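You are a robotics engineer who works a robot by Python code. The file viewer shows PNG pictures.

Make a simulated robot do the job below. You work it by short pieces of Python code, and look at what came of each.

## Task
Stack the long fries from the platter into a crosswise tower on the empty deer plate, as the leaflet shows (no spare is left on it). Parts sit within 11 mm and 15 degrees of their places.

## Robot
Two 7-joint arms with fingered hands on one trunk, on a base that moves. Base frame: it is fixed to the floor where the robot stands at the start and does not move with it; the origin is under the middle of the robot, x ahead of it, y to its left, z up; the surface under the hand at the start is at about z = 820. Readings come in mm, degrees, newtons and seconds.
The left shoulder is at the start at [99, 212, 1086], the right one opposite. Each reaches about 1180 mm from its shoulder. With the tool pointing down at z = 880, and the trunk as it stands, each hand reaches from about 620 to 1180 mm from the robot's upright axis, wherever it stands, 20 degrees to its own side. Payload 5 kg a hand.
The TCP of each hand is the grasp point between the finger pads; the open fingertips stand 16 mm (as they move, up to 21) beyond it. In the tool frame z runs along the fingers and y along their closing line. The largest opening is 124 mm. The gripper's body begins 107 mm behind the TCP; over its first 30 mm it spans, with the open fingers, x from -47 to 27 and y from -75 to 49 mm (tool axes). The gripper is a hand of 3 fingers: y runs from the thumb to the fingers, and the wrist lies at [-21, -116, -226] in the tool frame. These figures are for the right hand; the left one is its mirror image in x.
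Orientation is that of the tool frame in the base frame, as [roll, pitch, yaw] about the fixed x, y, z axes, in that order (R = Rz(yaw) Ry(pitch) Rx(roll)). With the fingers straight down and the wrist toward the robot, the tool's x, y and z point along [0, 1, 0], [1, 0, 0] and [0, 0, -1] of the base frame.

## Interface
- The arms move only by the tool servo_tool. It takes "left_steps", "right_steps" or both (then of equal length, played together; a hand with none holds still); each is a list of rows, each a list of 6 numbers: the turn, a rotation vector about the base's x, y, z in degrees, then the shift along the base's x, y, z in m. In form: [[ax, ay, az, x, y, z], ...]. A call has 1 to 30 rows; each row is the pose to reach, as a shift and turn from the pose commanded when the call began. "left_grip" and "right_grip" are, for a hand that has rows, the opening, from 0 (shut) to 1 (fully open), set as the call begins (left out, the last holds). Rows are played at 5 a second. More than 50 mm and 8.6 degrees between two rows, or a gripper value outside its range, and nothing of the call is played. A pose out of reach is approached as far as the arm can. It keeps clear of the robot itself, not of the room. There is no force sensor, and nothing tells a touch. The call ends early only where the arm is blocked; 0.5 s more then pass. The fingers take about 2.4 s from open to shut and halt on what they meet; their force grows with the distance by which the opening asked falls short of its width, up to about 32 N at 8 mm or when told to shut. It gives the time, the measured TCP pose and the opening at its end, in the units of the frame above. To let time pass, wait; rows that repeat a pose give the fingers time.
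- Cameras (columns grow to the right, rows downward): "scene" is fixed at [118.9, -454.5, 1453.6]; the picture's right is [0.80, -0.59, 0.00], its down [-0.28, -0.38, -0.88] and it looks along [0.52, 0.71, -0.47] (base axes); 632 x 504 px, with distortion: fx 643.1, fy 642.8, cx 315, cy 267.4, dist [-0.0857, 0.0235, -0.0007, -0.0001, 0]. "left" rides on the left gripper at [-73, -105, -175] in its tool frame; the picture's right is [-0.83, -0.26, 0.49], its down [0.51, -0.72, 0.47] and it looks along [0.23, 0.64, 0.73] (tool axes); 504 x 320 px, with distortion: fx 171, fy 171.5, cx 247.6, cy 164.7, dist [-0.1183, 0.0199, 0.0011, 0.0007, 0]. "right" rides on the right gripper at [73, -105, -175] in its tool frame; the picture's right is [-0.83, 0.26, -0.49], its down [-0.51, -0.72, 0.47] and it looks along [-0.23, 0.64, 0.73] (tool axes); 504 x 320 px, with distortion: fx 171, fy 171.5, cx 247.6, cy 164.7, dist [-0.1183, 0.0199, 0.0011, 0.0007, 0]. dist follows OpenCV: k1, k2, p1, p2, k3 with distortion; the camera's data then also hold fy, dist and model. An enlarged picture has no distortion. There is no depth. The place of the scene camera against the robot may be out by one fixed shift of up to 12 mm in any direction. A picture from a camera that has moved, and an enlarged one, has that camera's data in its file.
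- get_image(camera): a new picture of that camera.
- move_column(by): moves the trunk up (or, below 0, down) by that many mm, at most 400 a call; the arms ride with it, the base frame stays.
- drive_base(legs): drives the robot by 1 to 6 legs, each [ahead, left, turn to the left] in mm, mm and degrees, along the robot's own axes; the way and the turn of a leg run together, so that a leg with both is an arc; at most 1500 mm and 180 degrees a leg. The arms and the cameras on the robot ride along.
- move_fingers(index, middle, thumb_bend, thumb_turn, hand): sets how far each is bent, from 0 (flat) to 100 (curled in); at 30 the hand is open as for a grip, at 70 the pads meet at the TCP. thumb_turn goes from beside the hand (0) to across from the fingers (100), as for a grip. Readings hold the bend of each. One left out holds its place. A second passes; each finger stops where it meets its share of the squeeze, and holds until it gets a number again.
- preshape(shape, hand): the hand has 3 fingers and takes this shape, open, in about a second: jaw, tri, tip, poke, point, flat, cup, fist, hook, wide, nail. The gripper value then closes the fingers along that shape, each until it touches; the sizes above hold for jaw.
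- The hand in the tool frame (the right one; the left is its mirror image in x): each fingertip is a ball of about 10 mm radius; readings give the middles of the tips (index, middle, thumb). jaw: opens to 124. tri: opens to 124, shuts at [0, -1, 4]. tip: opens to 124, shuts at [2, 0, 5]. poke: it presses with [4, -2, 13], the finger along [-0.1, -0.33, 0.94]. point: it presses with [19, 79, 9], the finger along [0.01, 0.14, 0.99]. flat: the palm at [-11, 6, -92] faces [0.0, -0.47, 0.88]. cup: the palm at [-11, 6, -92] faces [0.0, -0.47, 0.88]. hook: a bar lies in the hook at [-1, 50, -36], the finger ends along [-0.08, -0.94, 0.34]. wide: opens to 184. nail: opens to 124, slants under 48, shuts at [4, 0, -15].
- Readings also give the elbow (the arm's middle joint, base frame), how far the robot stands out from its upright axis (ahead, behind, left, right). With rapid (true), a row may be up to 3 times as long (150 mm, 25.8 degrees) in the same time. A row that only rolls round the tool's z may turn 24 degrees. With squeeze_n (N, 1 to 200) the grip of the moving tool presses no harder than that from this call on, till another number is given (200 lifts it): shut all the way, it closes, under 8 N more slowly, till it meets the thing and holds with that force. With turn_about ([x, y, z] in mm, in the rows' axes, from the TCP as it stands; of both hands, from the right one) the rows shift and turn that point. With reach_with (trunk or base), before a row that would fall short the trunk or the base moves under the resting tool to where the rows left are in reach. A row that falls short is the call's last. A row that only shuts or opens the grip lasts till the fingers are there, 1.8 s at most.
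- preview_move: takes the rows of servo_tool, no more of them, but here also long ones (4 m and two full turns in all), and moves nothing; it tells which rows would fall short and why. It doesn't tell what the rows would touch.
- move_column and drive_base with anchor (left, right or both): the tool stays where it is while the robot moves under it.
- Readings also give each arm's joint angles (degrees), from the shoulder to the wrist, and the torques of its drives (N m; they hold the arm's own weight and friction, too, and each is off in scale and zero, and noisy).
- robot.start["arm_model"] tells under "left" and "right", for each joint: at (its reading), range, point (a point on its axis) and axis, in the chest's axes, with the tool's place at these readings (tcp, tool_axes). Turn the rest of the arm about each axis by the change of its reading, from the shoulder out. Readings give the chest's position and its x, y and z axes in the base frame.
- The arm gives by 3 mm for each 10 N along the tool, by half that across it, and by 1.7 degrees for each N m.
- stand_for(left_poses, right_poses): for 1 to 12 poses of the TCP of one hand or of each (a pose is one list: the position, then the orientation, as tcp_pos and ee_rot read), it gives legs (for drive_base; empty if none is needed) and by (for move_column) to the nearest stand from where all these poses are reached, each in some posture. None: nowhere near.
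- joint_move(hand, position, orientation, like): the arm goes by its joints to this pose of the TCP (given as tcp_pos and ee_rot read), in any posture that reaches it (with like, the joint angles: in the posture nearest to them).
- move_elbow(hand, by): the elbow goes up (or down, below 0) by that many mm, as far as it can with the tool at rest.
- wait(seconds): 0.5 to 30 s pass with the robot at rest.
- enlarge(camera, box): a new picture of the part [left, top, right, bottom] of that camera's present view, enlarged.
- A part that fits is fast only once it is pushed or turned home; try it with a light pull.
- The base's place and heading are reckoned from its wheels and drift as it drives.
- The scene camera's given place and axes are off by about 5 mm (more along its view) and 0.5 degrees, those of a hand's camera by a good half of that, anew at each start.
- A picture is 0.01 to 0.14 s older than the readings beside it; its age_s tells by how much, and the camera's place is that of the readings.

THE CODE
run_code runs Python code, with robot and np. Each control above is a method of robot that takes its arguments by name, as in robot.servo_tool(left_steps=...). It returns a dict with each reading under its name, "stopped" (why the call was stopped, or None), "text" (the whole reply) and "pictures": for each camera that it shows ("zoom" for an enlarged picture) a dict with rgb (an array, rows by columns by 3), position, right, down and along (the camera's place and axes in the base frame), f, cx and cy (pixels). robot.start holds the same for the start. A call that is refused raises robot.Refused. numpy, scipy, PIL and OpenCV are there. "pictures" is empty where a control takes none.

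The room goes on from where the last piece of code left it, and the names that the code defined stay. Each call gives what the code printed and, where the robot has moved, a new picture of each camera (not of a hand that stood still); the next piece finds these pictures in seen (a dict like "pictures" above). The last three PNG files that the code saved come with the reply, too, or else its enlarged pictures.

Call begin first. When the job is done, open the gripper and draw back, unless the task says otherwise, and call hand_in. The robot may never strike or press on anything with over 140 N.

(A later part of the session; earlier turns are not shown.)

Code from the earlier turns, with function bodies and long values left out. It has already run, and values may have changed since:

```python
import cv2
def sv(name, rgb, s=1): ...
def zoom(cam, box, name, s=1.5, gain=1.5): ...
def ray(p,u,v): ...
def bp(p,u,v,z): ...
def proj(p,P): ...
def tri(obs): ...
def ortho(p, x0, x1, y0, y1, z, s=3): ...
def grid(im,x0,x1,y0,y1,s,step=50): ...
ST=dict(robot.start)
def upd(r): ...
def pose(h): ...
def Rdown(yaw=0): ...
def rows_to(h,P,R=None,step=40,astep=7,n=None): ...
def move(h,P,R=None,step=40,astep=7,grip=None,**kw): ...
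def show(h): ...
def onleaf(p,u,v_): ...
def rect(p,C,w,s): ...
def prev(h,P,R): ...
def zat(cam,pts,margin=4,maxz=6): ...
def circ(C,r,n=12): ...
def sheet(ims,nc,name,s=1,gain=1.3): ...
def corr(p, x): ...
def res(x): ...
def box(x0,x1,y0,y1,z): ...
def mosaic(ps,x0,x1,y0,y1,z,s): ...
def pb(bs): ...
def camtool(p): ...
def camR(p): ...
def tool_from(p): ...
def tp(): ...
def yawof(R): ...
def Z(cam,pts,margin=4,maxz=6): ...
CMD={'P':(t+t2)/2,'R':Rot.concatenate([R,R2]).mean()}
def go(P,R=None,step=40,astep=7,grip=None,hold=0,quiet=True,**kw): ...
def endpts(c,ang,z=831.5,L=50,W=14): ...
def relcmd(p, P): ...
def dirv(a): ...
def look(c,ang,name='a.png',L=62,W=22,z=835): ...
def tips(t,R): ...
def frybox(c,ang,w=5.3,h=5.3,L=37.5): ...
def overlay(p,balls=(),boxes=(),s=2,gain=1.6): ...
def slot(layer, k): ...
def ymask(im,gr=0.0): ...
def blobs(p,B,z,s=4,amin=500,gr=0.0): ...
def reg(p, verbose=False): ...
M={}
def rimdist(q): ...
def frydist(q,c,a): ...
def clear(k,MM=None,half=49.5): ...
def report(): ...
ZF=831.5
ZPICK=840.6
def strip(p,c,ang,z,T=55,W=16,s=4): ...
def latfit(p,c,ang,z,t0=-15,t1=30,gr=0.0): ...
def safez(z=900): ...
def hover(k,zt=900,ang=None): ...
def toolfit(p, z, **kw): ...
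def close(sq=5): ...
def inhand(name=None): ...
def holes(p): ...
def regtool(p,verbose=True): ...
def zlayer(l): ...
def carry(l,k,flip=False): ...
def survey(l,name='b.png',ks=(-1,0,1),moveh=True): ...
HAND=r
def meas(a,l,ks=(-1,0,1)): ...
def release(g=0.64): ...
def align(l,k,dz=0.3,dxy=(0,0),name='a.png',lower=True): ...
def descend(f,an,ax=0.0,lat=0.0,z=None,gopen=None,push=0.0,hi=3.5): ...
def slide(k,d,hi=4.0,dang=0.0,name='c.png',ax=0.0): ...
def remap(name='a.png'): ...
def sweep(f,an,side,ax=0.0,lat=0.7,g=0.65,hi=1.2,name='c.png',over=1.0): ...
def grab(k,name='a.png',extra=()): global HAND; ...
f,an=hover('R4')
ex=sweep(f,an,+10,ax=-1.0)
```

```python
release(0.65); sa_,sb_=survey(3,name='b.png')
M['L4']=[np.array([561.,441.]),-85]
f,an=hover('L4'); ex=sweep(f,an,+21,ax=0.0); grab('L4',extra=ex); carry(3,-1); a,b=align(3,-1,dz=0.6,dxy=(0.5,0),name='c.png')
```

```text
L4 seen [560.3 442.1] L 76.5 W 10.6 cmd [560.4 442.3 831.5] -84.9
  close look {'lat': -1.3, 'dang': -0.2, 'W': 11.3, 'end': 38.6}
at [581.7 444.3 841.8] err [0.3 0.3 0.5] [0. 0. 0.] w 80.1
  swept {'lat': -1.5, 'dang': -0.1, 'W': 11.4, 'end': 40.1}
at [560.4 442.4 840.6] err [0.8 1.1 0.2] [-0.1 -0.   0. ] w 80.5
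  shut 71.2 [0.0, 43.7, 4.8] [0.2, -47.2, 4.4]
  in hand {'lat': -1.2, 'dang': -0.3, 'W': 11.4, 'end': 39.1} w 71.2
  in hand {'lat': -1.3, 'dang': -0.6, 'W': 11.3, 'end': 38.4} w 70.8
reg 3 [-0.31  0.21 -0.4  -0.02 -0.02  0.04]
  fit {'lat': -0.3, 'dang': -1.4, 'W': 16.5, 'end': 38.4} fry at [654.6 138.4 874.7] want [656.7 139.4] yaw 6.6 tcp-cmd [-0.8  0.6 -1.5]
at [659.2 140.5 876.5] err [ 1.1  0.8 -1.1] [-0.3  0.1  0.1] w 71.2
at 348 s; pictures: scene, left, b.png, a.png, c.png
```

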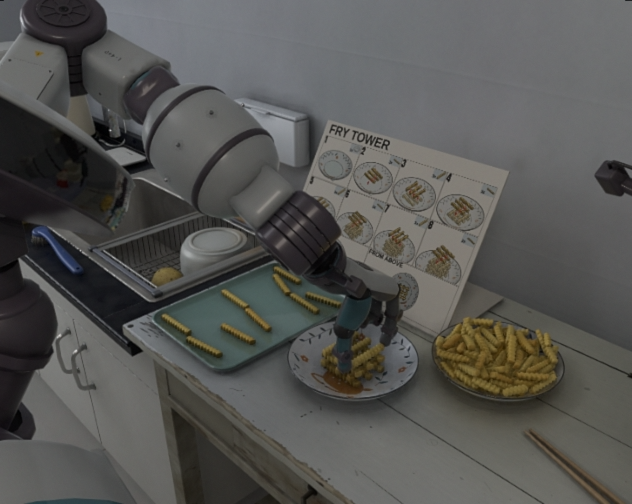

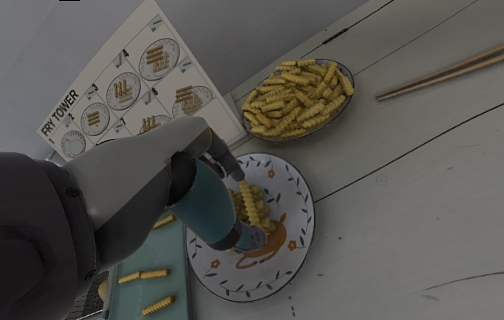

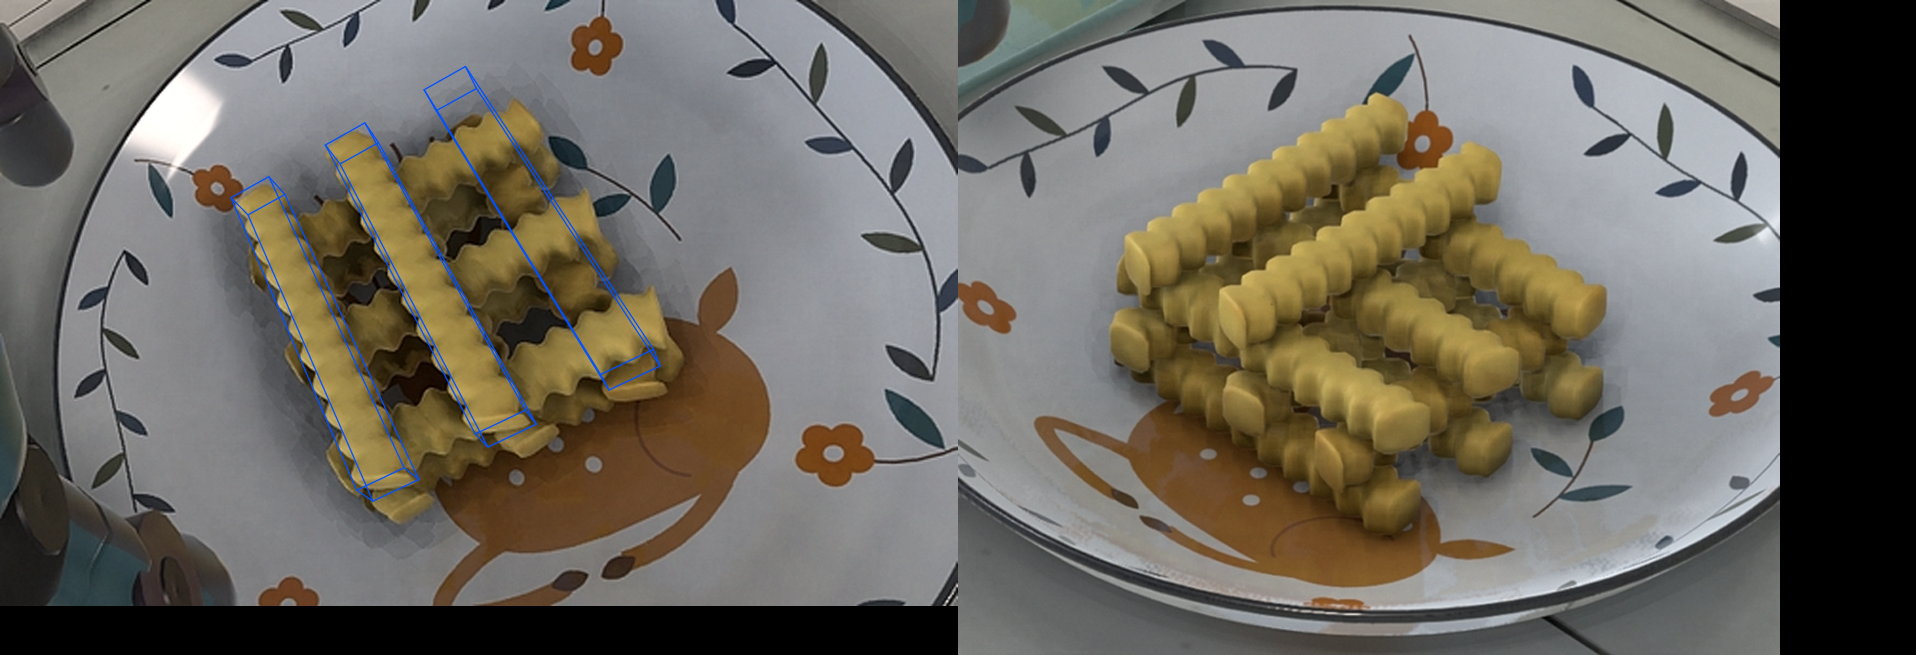

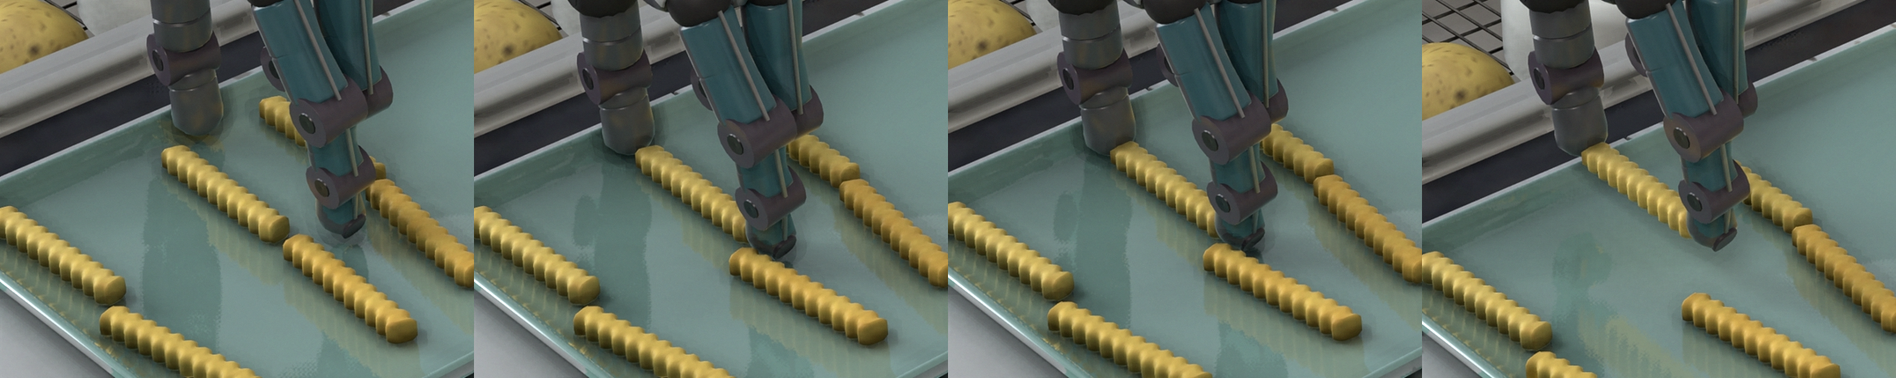

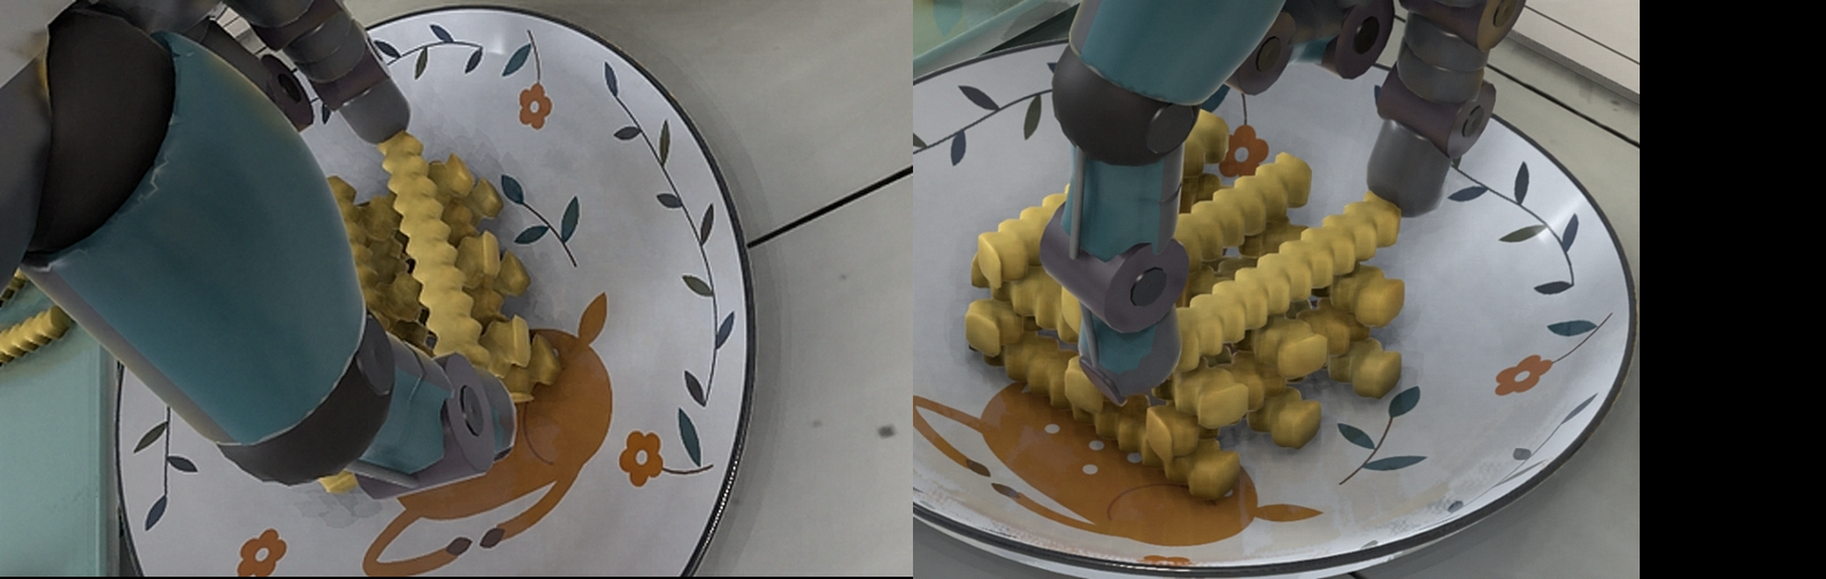

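```python
go(CMD['P']+[-0.8,-0.5,0]); release(0.65); sa_,sb_=survey(3,name='b.png'); remap()
```

```text
L1 [487.  441.4] -80.8 [(-7.4, 'rim'), (-4.2, 'R1')]
L6 [612.2 452. ] -85.4 [(-2.5, 'rim'), (-10.2, 'R5')]
L9 [711.6 445.4] -104.1 [(-0.7, 'L10'), (-10.3, 'R8')]
L10 [740.6 469. ] -85.2 [(-4.3, 'rim'), (15.3, 'rim')]
R1 [494.2 353.7] -74.1 [(-2.7, 'L1'), (17.7, 'rim')]
R3 [558.6 352.8] -77.1 [(39.3, 'L1'), (8.7, 'rim')]
R5 [609.6 369. ] -92.0 [(-12.0, 'L6'), (19.0, 'rim')]
R8 [706.4 363.1] -87.1 [(-13.3, 'L9'), (1.1, 'rim')]
R9 [741.3 353.6] -69.5 [(3.9, 'R8'), (-11.3, 'rim')]
at 357 s; pictures: scene, left, b.png, a.png
```

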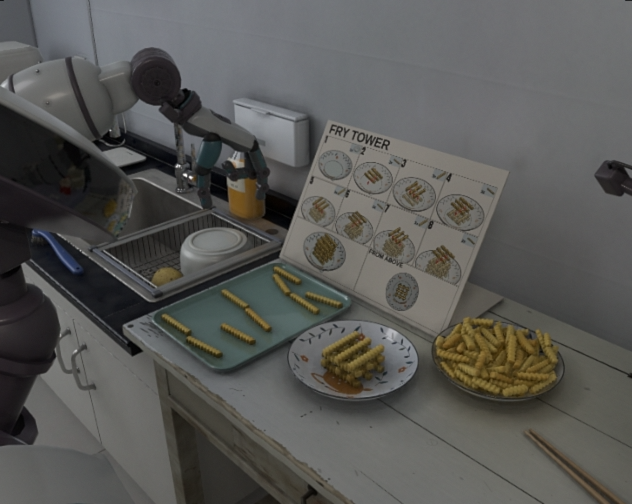

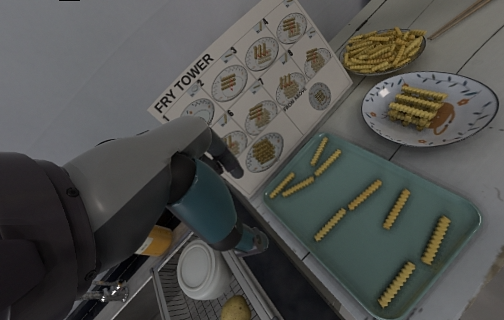

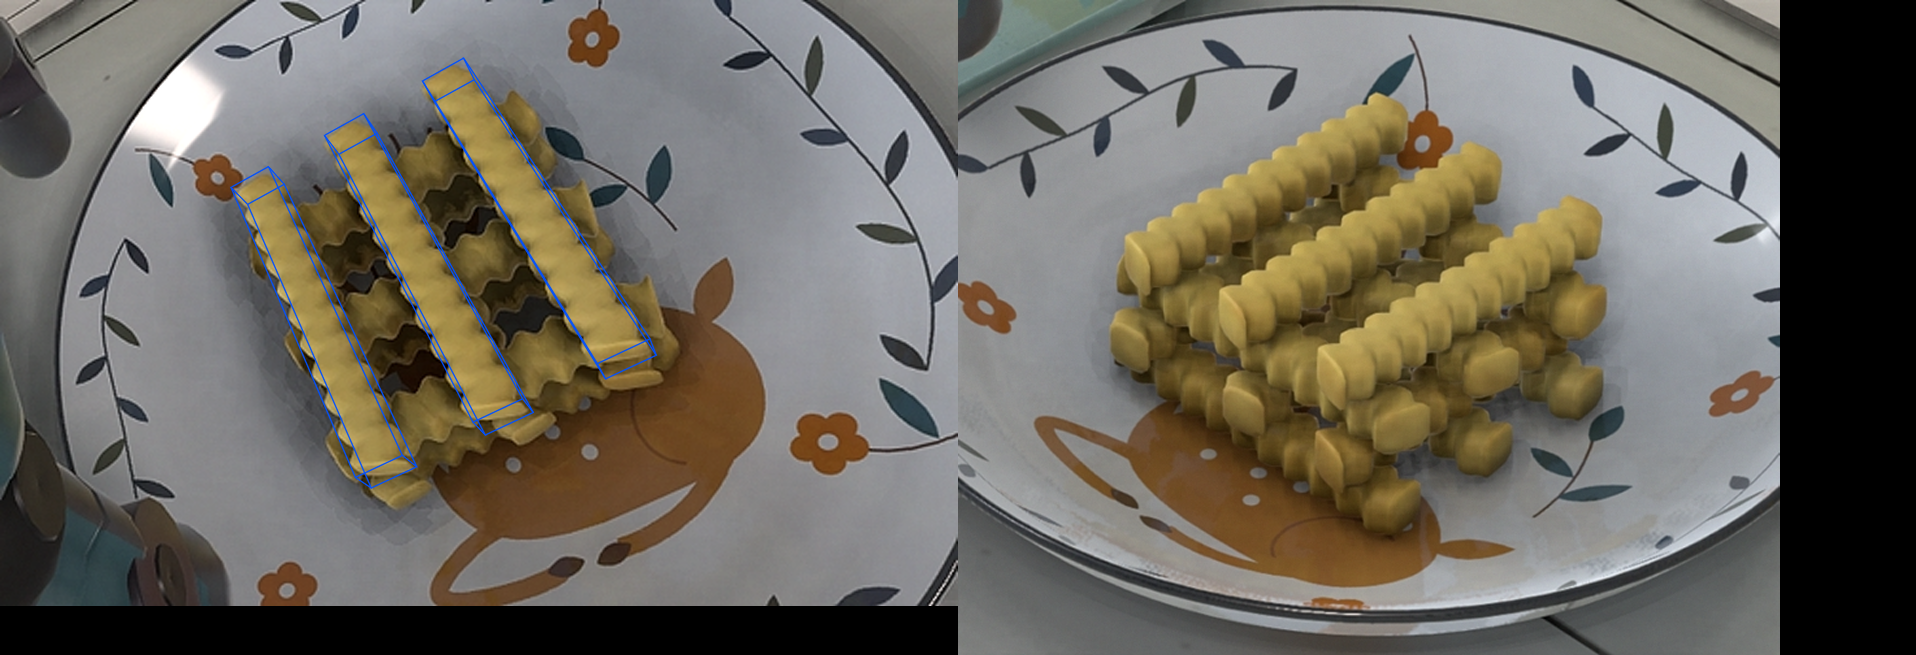

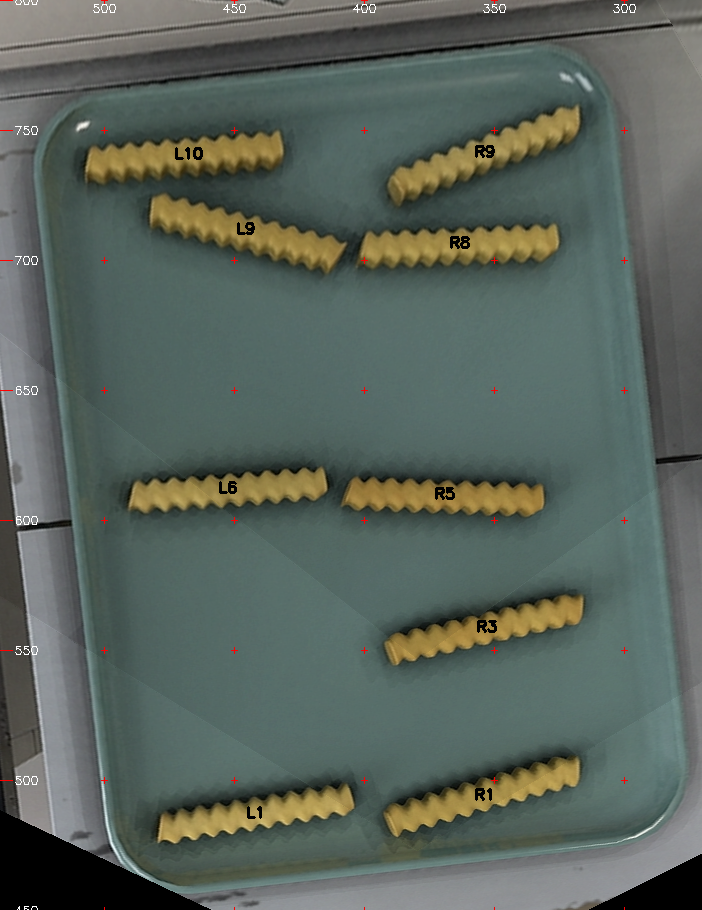

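```python
f,an=hover('R3'); descend(f,an,lat=0.7); grab('R3'); carry(4,1); a,b=align(4,1,dz=0.6,name='c.png')
```

```text
R3 seen [557.8 353.8] L 76.4 W 11.0 cmd [556.4 354.4 832.9] -77.1
  close look {'lat': 0.3, 'dang': -0.4, 'W': 11.9, 'end': 40.1}
at [558.6 353.4 840.6] err [ 0.   0.3 -0.2] [0.1 0.2 0. ] w 76.6
  shut 69.6 [-0.3, 44.5, 5.0] [-0.6, -45.4, 2.3]
  in hand {'lat': -0.3, 'dang': -0.2, 'W': 12.0, 'end': 40.6} w 69.6
  in hand {'lat': -0.3, 'dang': -0.1, 'W': 11.6, 'end': 40.4} w 69.6
reg 4 [ 0.13  0.2  -1.19 -0.04  0.   -0.04]
  fit {'lat': -1.8, 'dang': 2.2, 'W': 14.5, 'end': 40.1} fry at [678.2 168.2 885. ] want [679.  168.4] yaw -83.2 tcp-cmd [-0.4 -0.  -1.3]
at [679.9 167.9 886.7] err [-0.6  0.6 -0.4] [ 0.1  0.2 -0. ] w 69.5
at 372 s; pictures: scene, left, a.png, c.png
```

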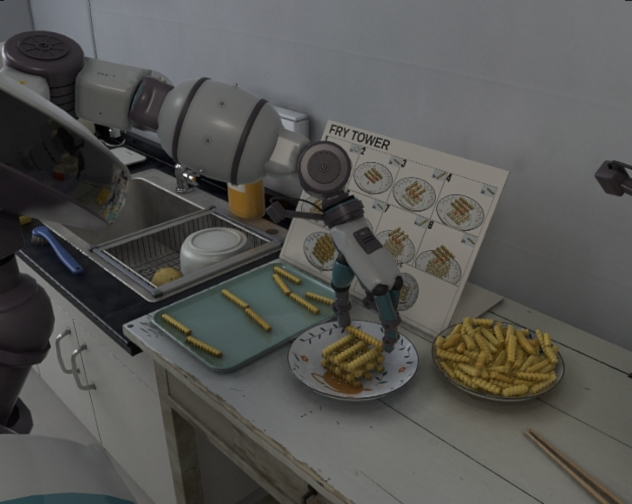

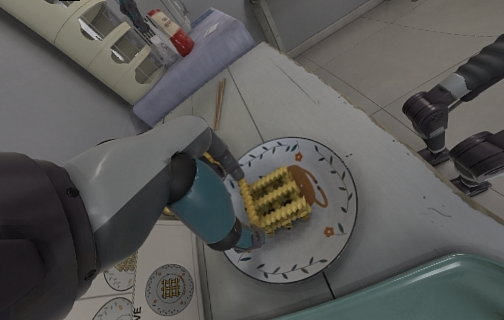

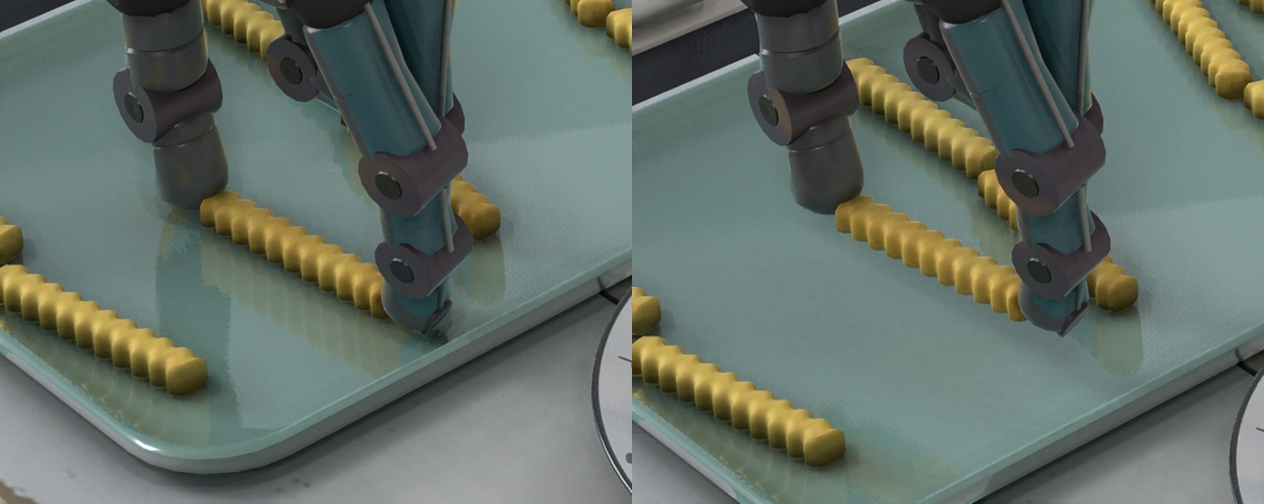

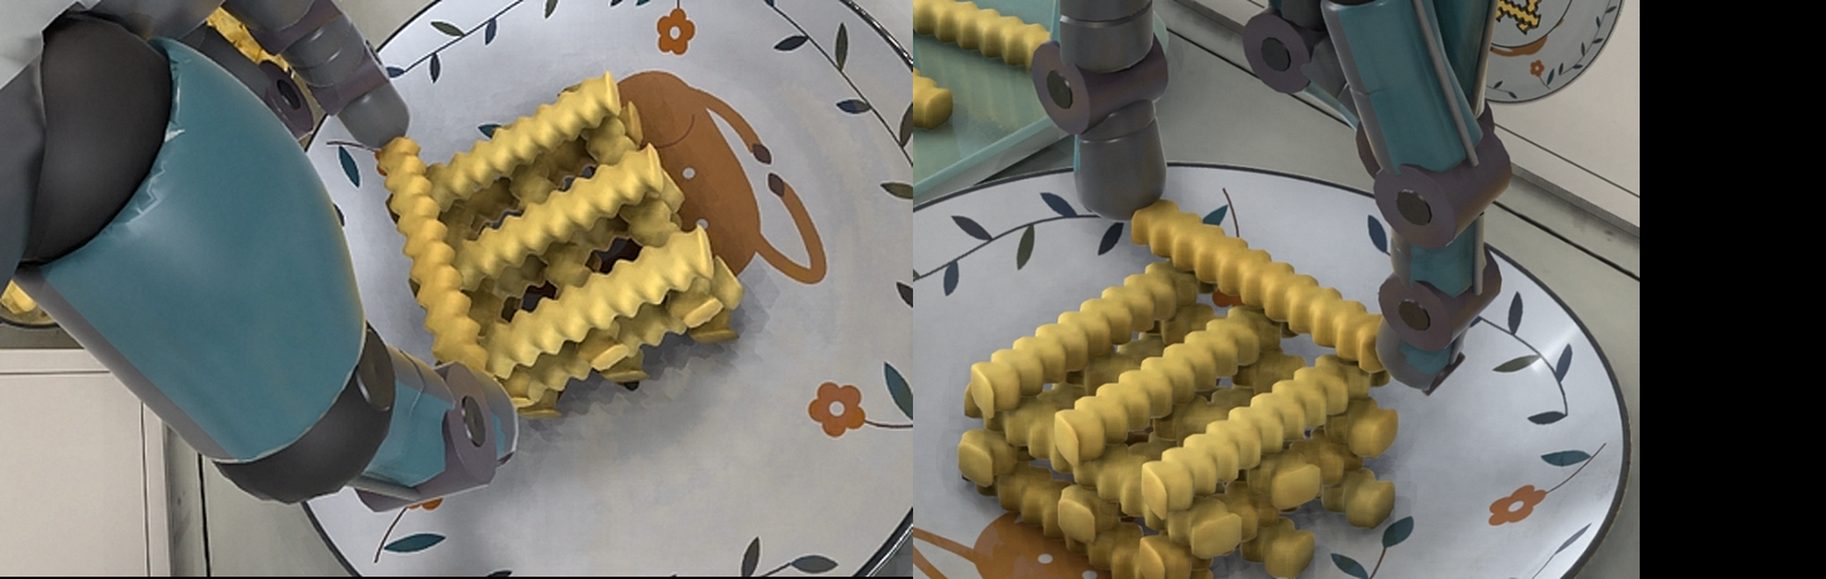

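```python
c,ang=slot(1,-1); e=c-37.5*dirv(ang)
print((proj(sb_,[e[0],e[1],845])-proj(sb_,[e[0],e[1],865]))*1.3)
go(CMD['P']+[0,0,-0.7],hold=1); c,ang=slot(4,1); a1,b1=look(c,ang,None,z=zlayer(4))
go(CMD['P'],grip=0.65,hold=3); a2,b2=look(c,ang,None,z=zlayer(4)); sheet([b['rgb'],b1['rgb'],b2['rgb']],3,'a.png',1,1.6)
go(CMD['P']+[0,0,8],step=4); go(CMD['P']+[0,0,32],step=16)
sa_,sb_=survey(4)
```

```text
[[-2.02550773 83.05472532]]
at 377 s; pictures: scene, left, a.png, b.png
```

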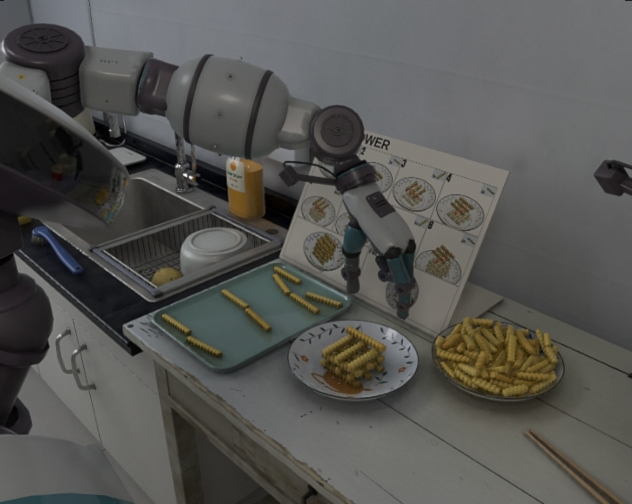

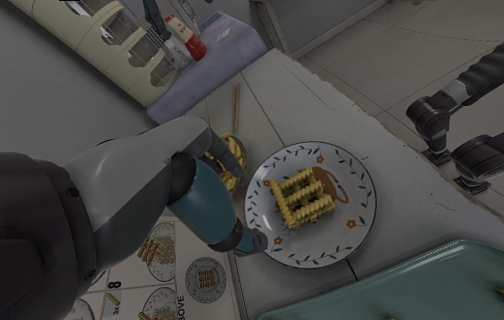

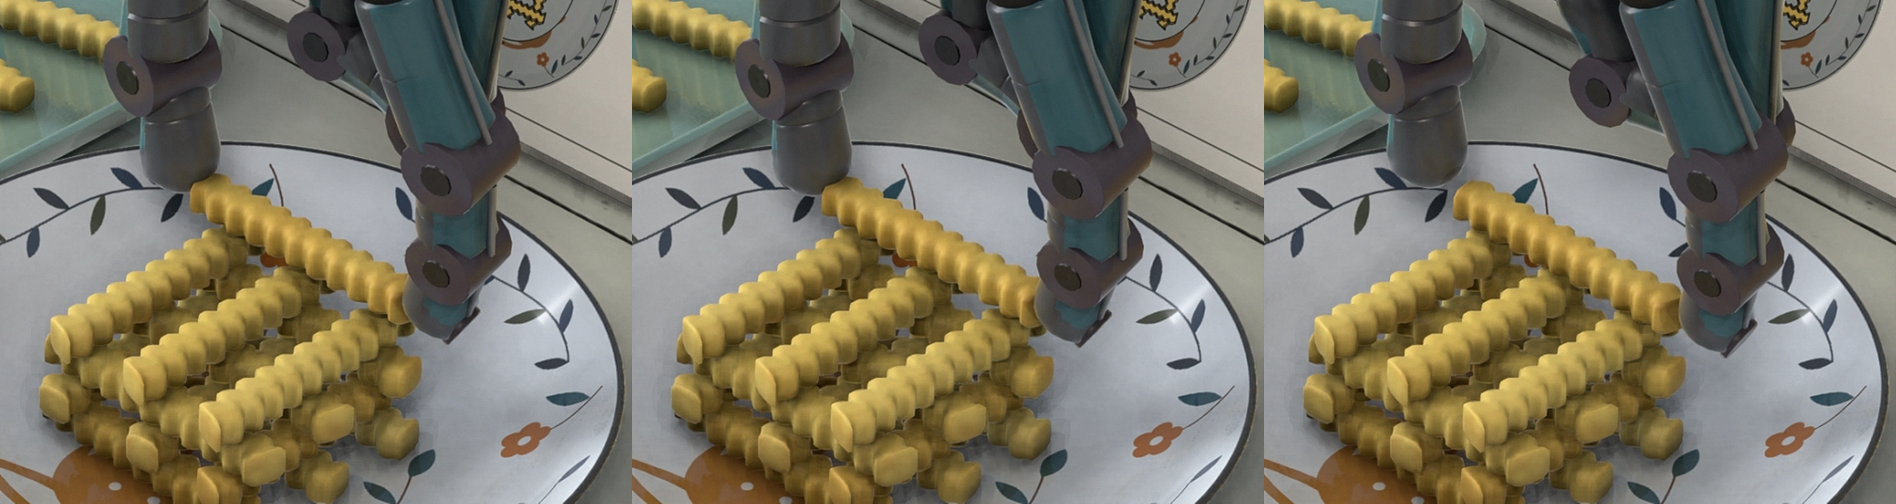

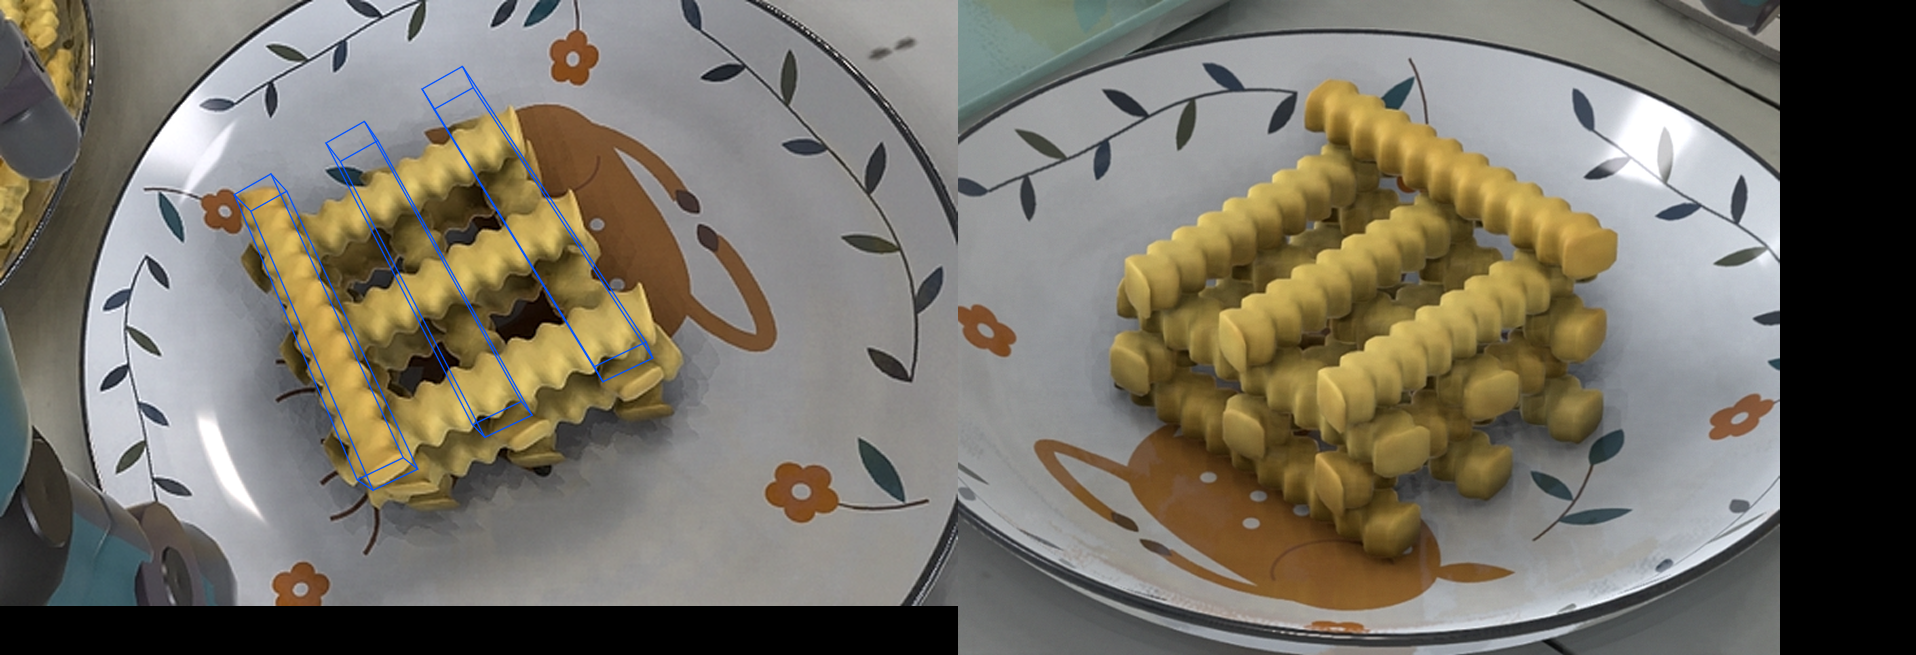

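```python
LH=10.0
f,an=hover('R5'); ex=sweep(f,an,-19,ax=0.5); grab('R5',extra=ex); carry(4,0); a,b=align(4,0,dz=0.7,name='c.png')
```

```text
R5 seen [607.  370.1] L 76.5 W 11.2 cmd [606.2 370.3 835. ] -92.0
  close look {'lat': 2.0, 'dang': -0.4, 'W': 12.0, 'end': 40.6}
at [590.3 367.9 841.8] err [ 1.7  1.2 -0.1] [ 0.2  0.3 -0. ] w 79.0
  swept {'lat': 0.1, 'dang': -1.6, 'W': 12.2, 'end': 40.1}
at [609.9 367.3 840.6] err [ 1.6  1.7 -0.3] [0.  0.3 0.1] w 79.0
  shut 70.1 [-0.7, 45.2, 5.2] [0.2, -46.2, 3.8]
  in hand {'lat': -0.0, 'dang': -1.4, 'W': 12.2, 'end': 39.9} w 70.1
  in hand {'lat': -0.1, 'dang': -1.6, 'W': 11.8, 'end': 39.6} w 70.0
reg 5 [-0.35 -1.    0.18  0.06 -0.05 -0.04]
  fit {'lat': -0.3, 'dang': -1.1, 'W': 16.5, 'end': 39.6} fry at [653.8 164.5 884.6] want [653.1 165.3] yaw -84.3 tcp-cmd [ 0.8 -0.6 -0.3]
at [652.5 165.3 885.2] err [-0.2  0.4 -1.1] [ 0.2  0.  -0.2] w 70.1
at 396 s; pictures: scene, left, a.png, c.png
```

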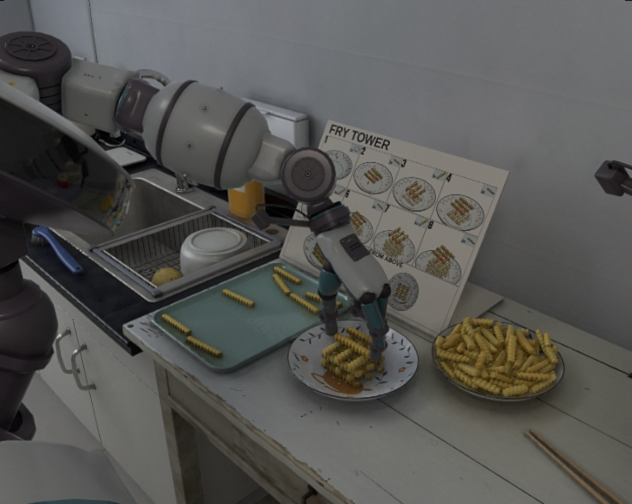

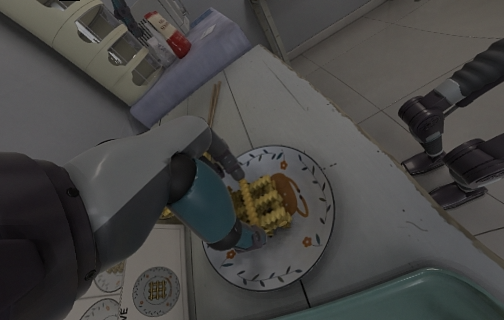

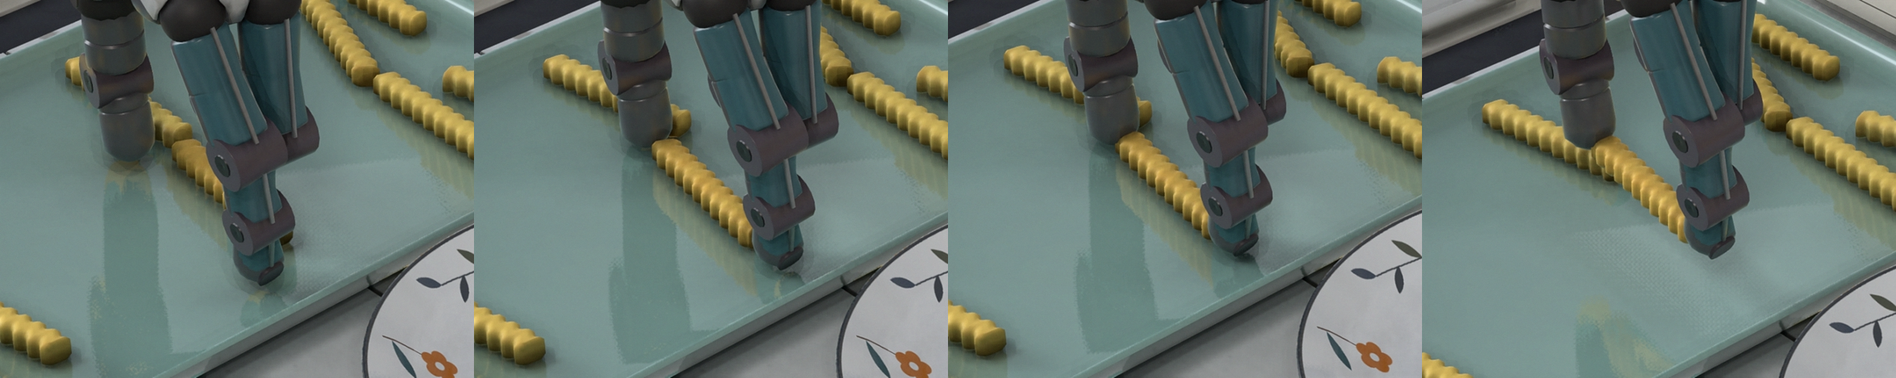

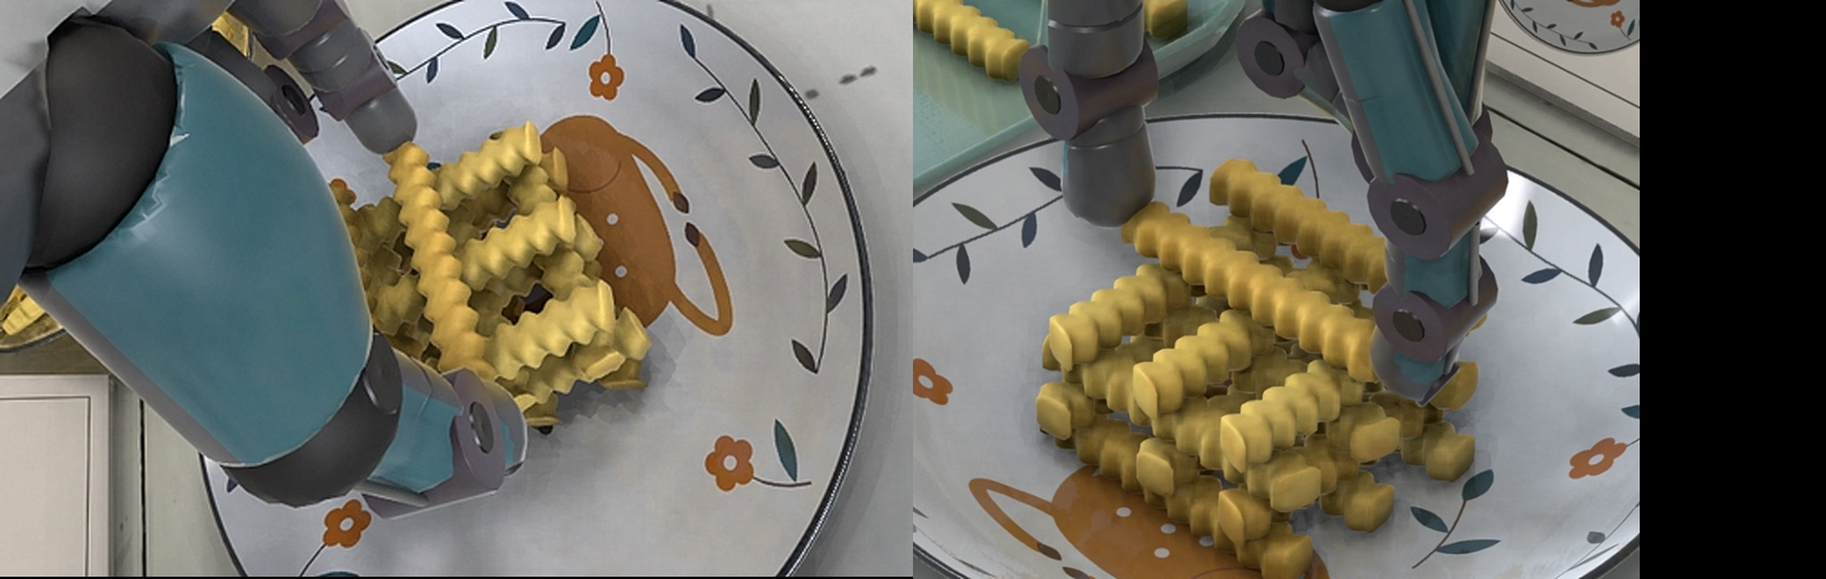

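```python
release(0.65); sa_,sb_=survey(4,name='b.png')
M['L6']=[np.array([618.,452.]),-74]
f,an=hover('L6'); M['L6']=[f[:2],an]; print(clear('L6')); descend(f,an,lat=0.7,ax=1.0,push=7); grab('L6'); carry(4,-1); a,b=align(4,-1,dz=0.8,name='c.png')
```

```text
L6 seen [618.2 453.4] L 76.2 W 10.7 cmd [619.8 453.1 832.3] -75.7
[(-2.3, 'rim'), (55.3, 'L9')]
  close look {'lat': -1.9, 'dang': -0.1, 'W': 11.3, 'end': 37.1}
  pushed {'lat': -1.4, 'dang': -0.5, 'W': 11.5, 'end': 39.4}
at [620.8 445.7 840.6] err [0.9 0.1 0.6] [0.1 0.1 0.1] w 78.1
  shut 70.4 [0.1, 44.2, 5.2] [0.0, -47.0, 4.2]
  in hand {'lat': -0.1, 'dang': -0.5, 'W': 11.5, 'end': 39.1} w 70.4
  in hand {'lat': -0.4, 'dang': -0.0, 'W': 11.2, 'end': 38.4} w 70.5
reg 5 [-0.39  0.1   0.45 -0.03 -0.07 -0.08]
  fit {'lat': -0.4, 'dang': -0.4, 'W': 16.3, 'end': 38.6} fry at [628.4 164.1 884.5] want [627.2 162.2] yaw -83.6 tcp-cmd [ 1.5  1.3 -0.4]
at [626.1 159.5 885.4] err [ 2.4  2.9 -0.2] [ 0.2 -0.2  0.2] w 70.8
at 418 s; pictures: scene, left, b.png, a.png, c.png
```

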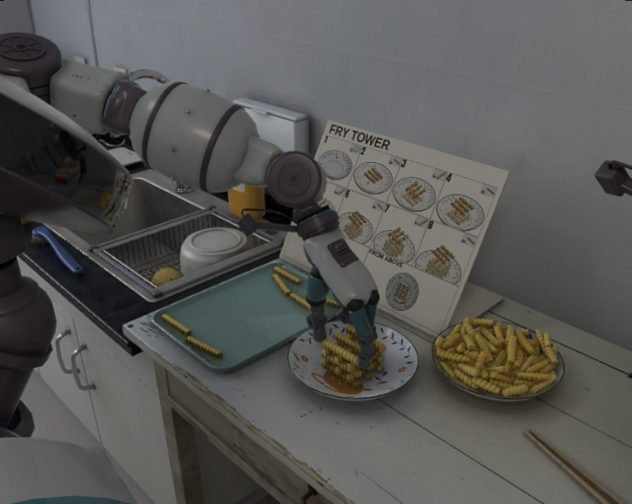

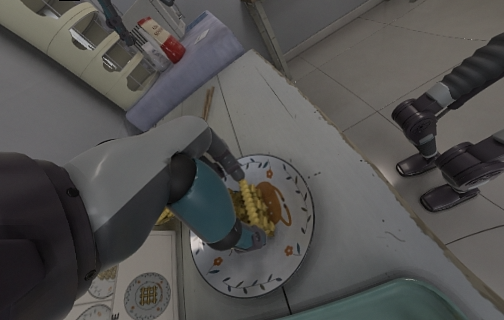

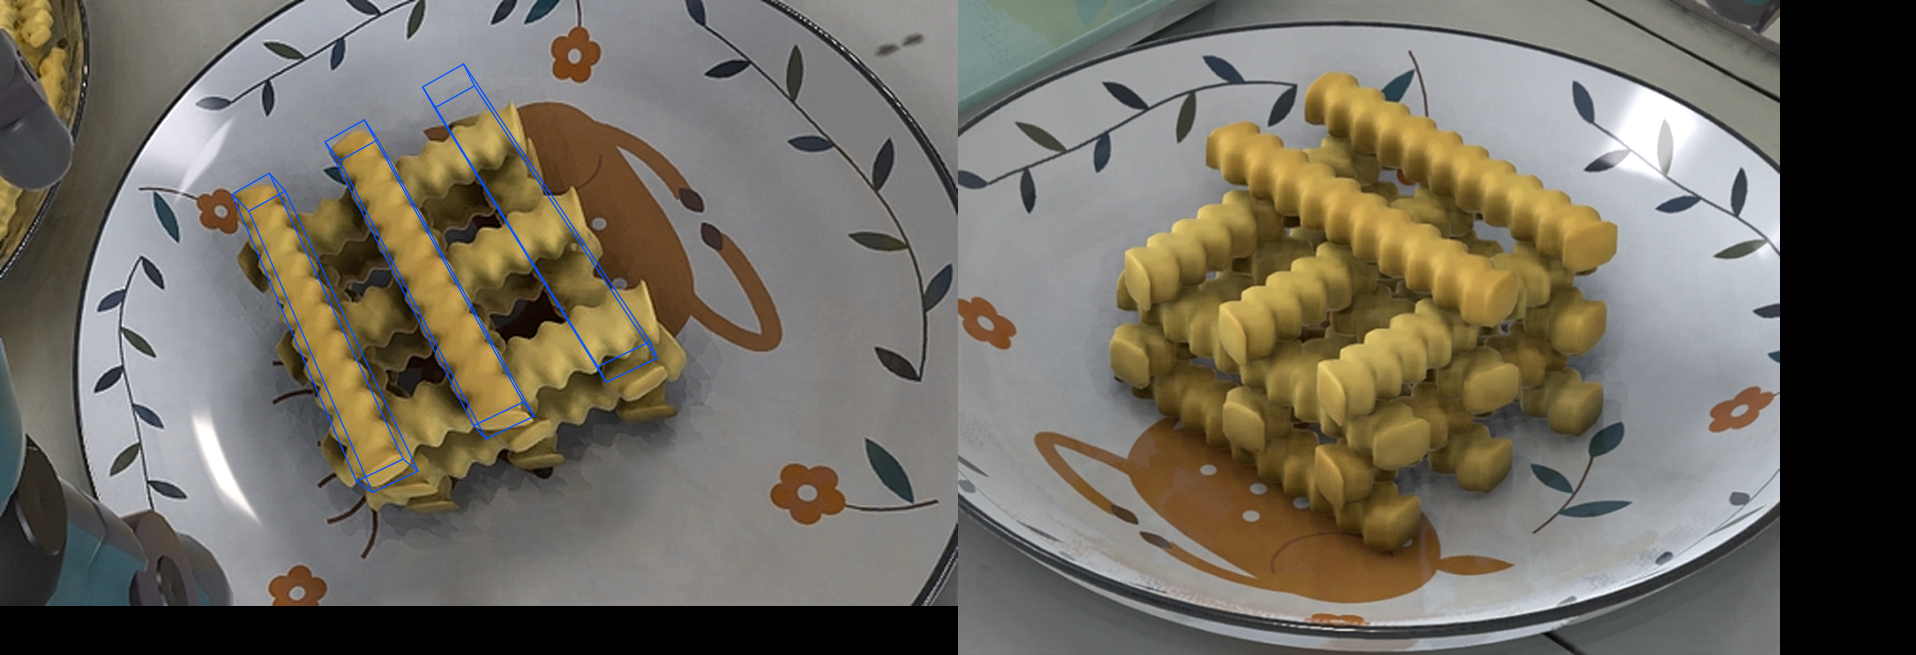

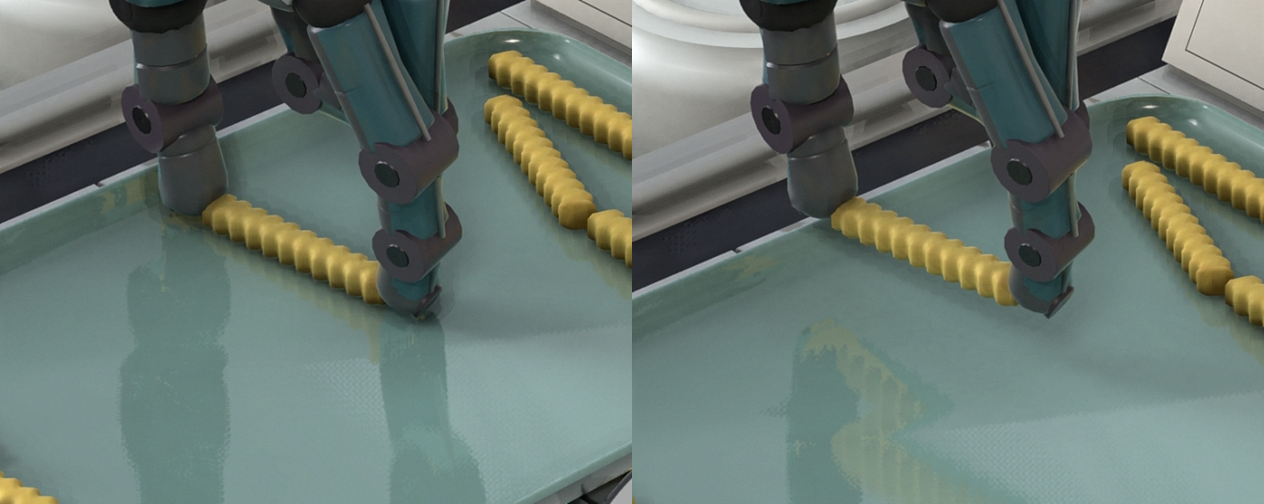

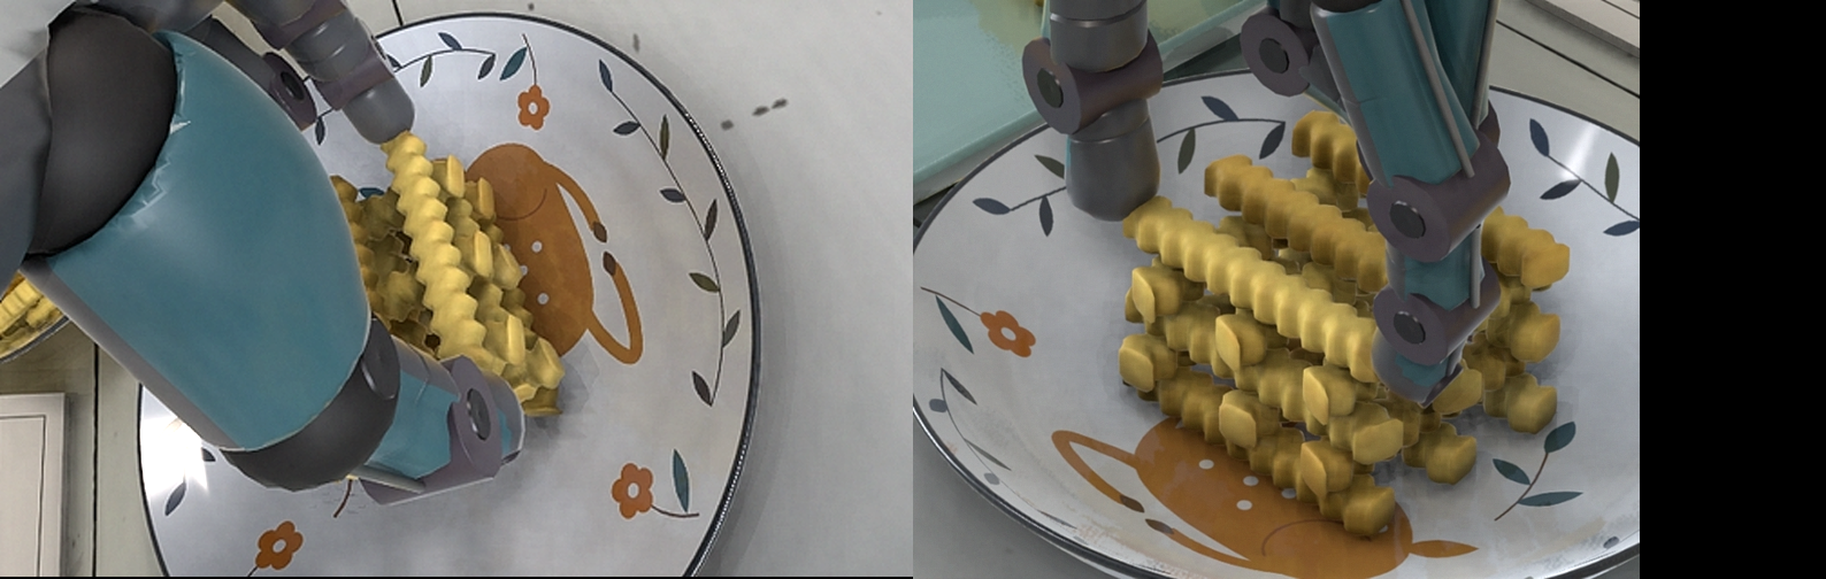

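```python
release(0.65); sa_,sb_=survey(4,name='b.png')
def nudge(k,d,hi=6.5,lat=0.0,name='a.png'):
    f,an=hover(k); s=np.sign(d)
    descend(f,an,ax=s*1.5,lat=lat,z=ZPICK+hi)
    a0,b0=look(f,an,None)
    go(CMD['P']+(d+s*3.0)*dirv(an),step=2.5,hold=1)
    a1,b1=look(f,an,None)
    go(CMD['P']-s*2*dirv(an)+[0,0,1],step=2); go(CMD['P']+[0,0,12],step=6)
    sheet([b0['rgb'],b1['rgb']],2,name,1.1,1.6)
    M[k]=[(f+d*dirv(an))[:2],an]
nudge('R1',+10,hi=6.5,lat=-1.5)
f,an=hover('R1'); M['R1']=[f[:2],an]; print(clear('R1'))
```

```text
R1 seen [495.  355.1] L 76.7 W 10.9 cmd [494.2 354.1 831. ] -73.9
  close look {'lat': 0.5, 'dang': -0.8, 'W': 11.5, 'end': 35.1}
at [491.8 354.  847.1] err [1.4 0.8 0.8] [-0.2  0.3  0.2] w 78.4
R1 seen [497.7 345.2] L 77.2 W 11.0 cmd [497.1 345.1 829.9] -73.7
[(2.0, 'L1'), (8.8, 'rim')]
at 433 s; pictures: scene, left, b.png, a.png
```

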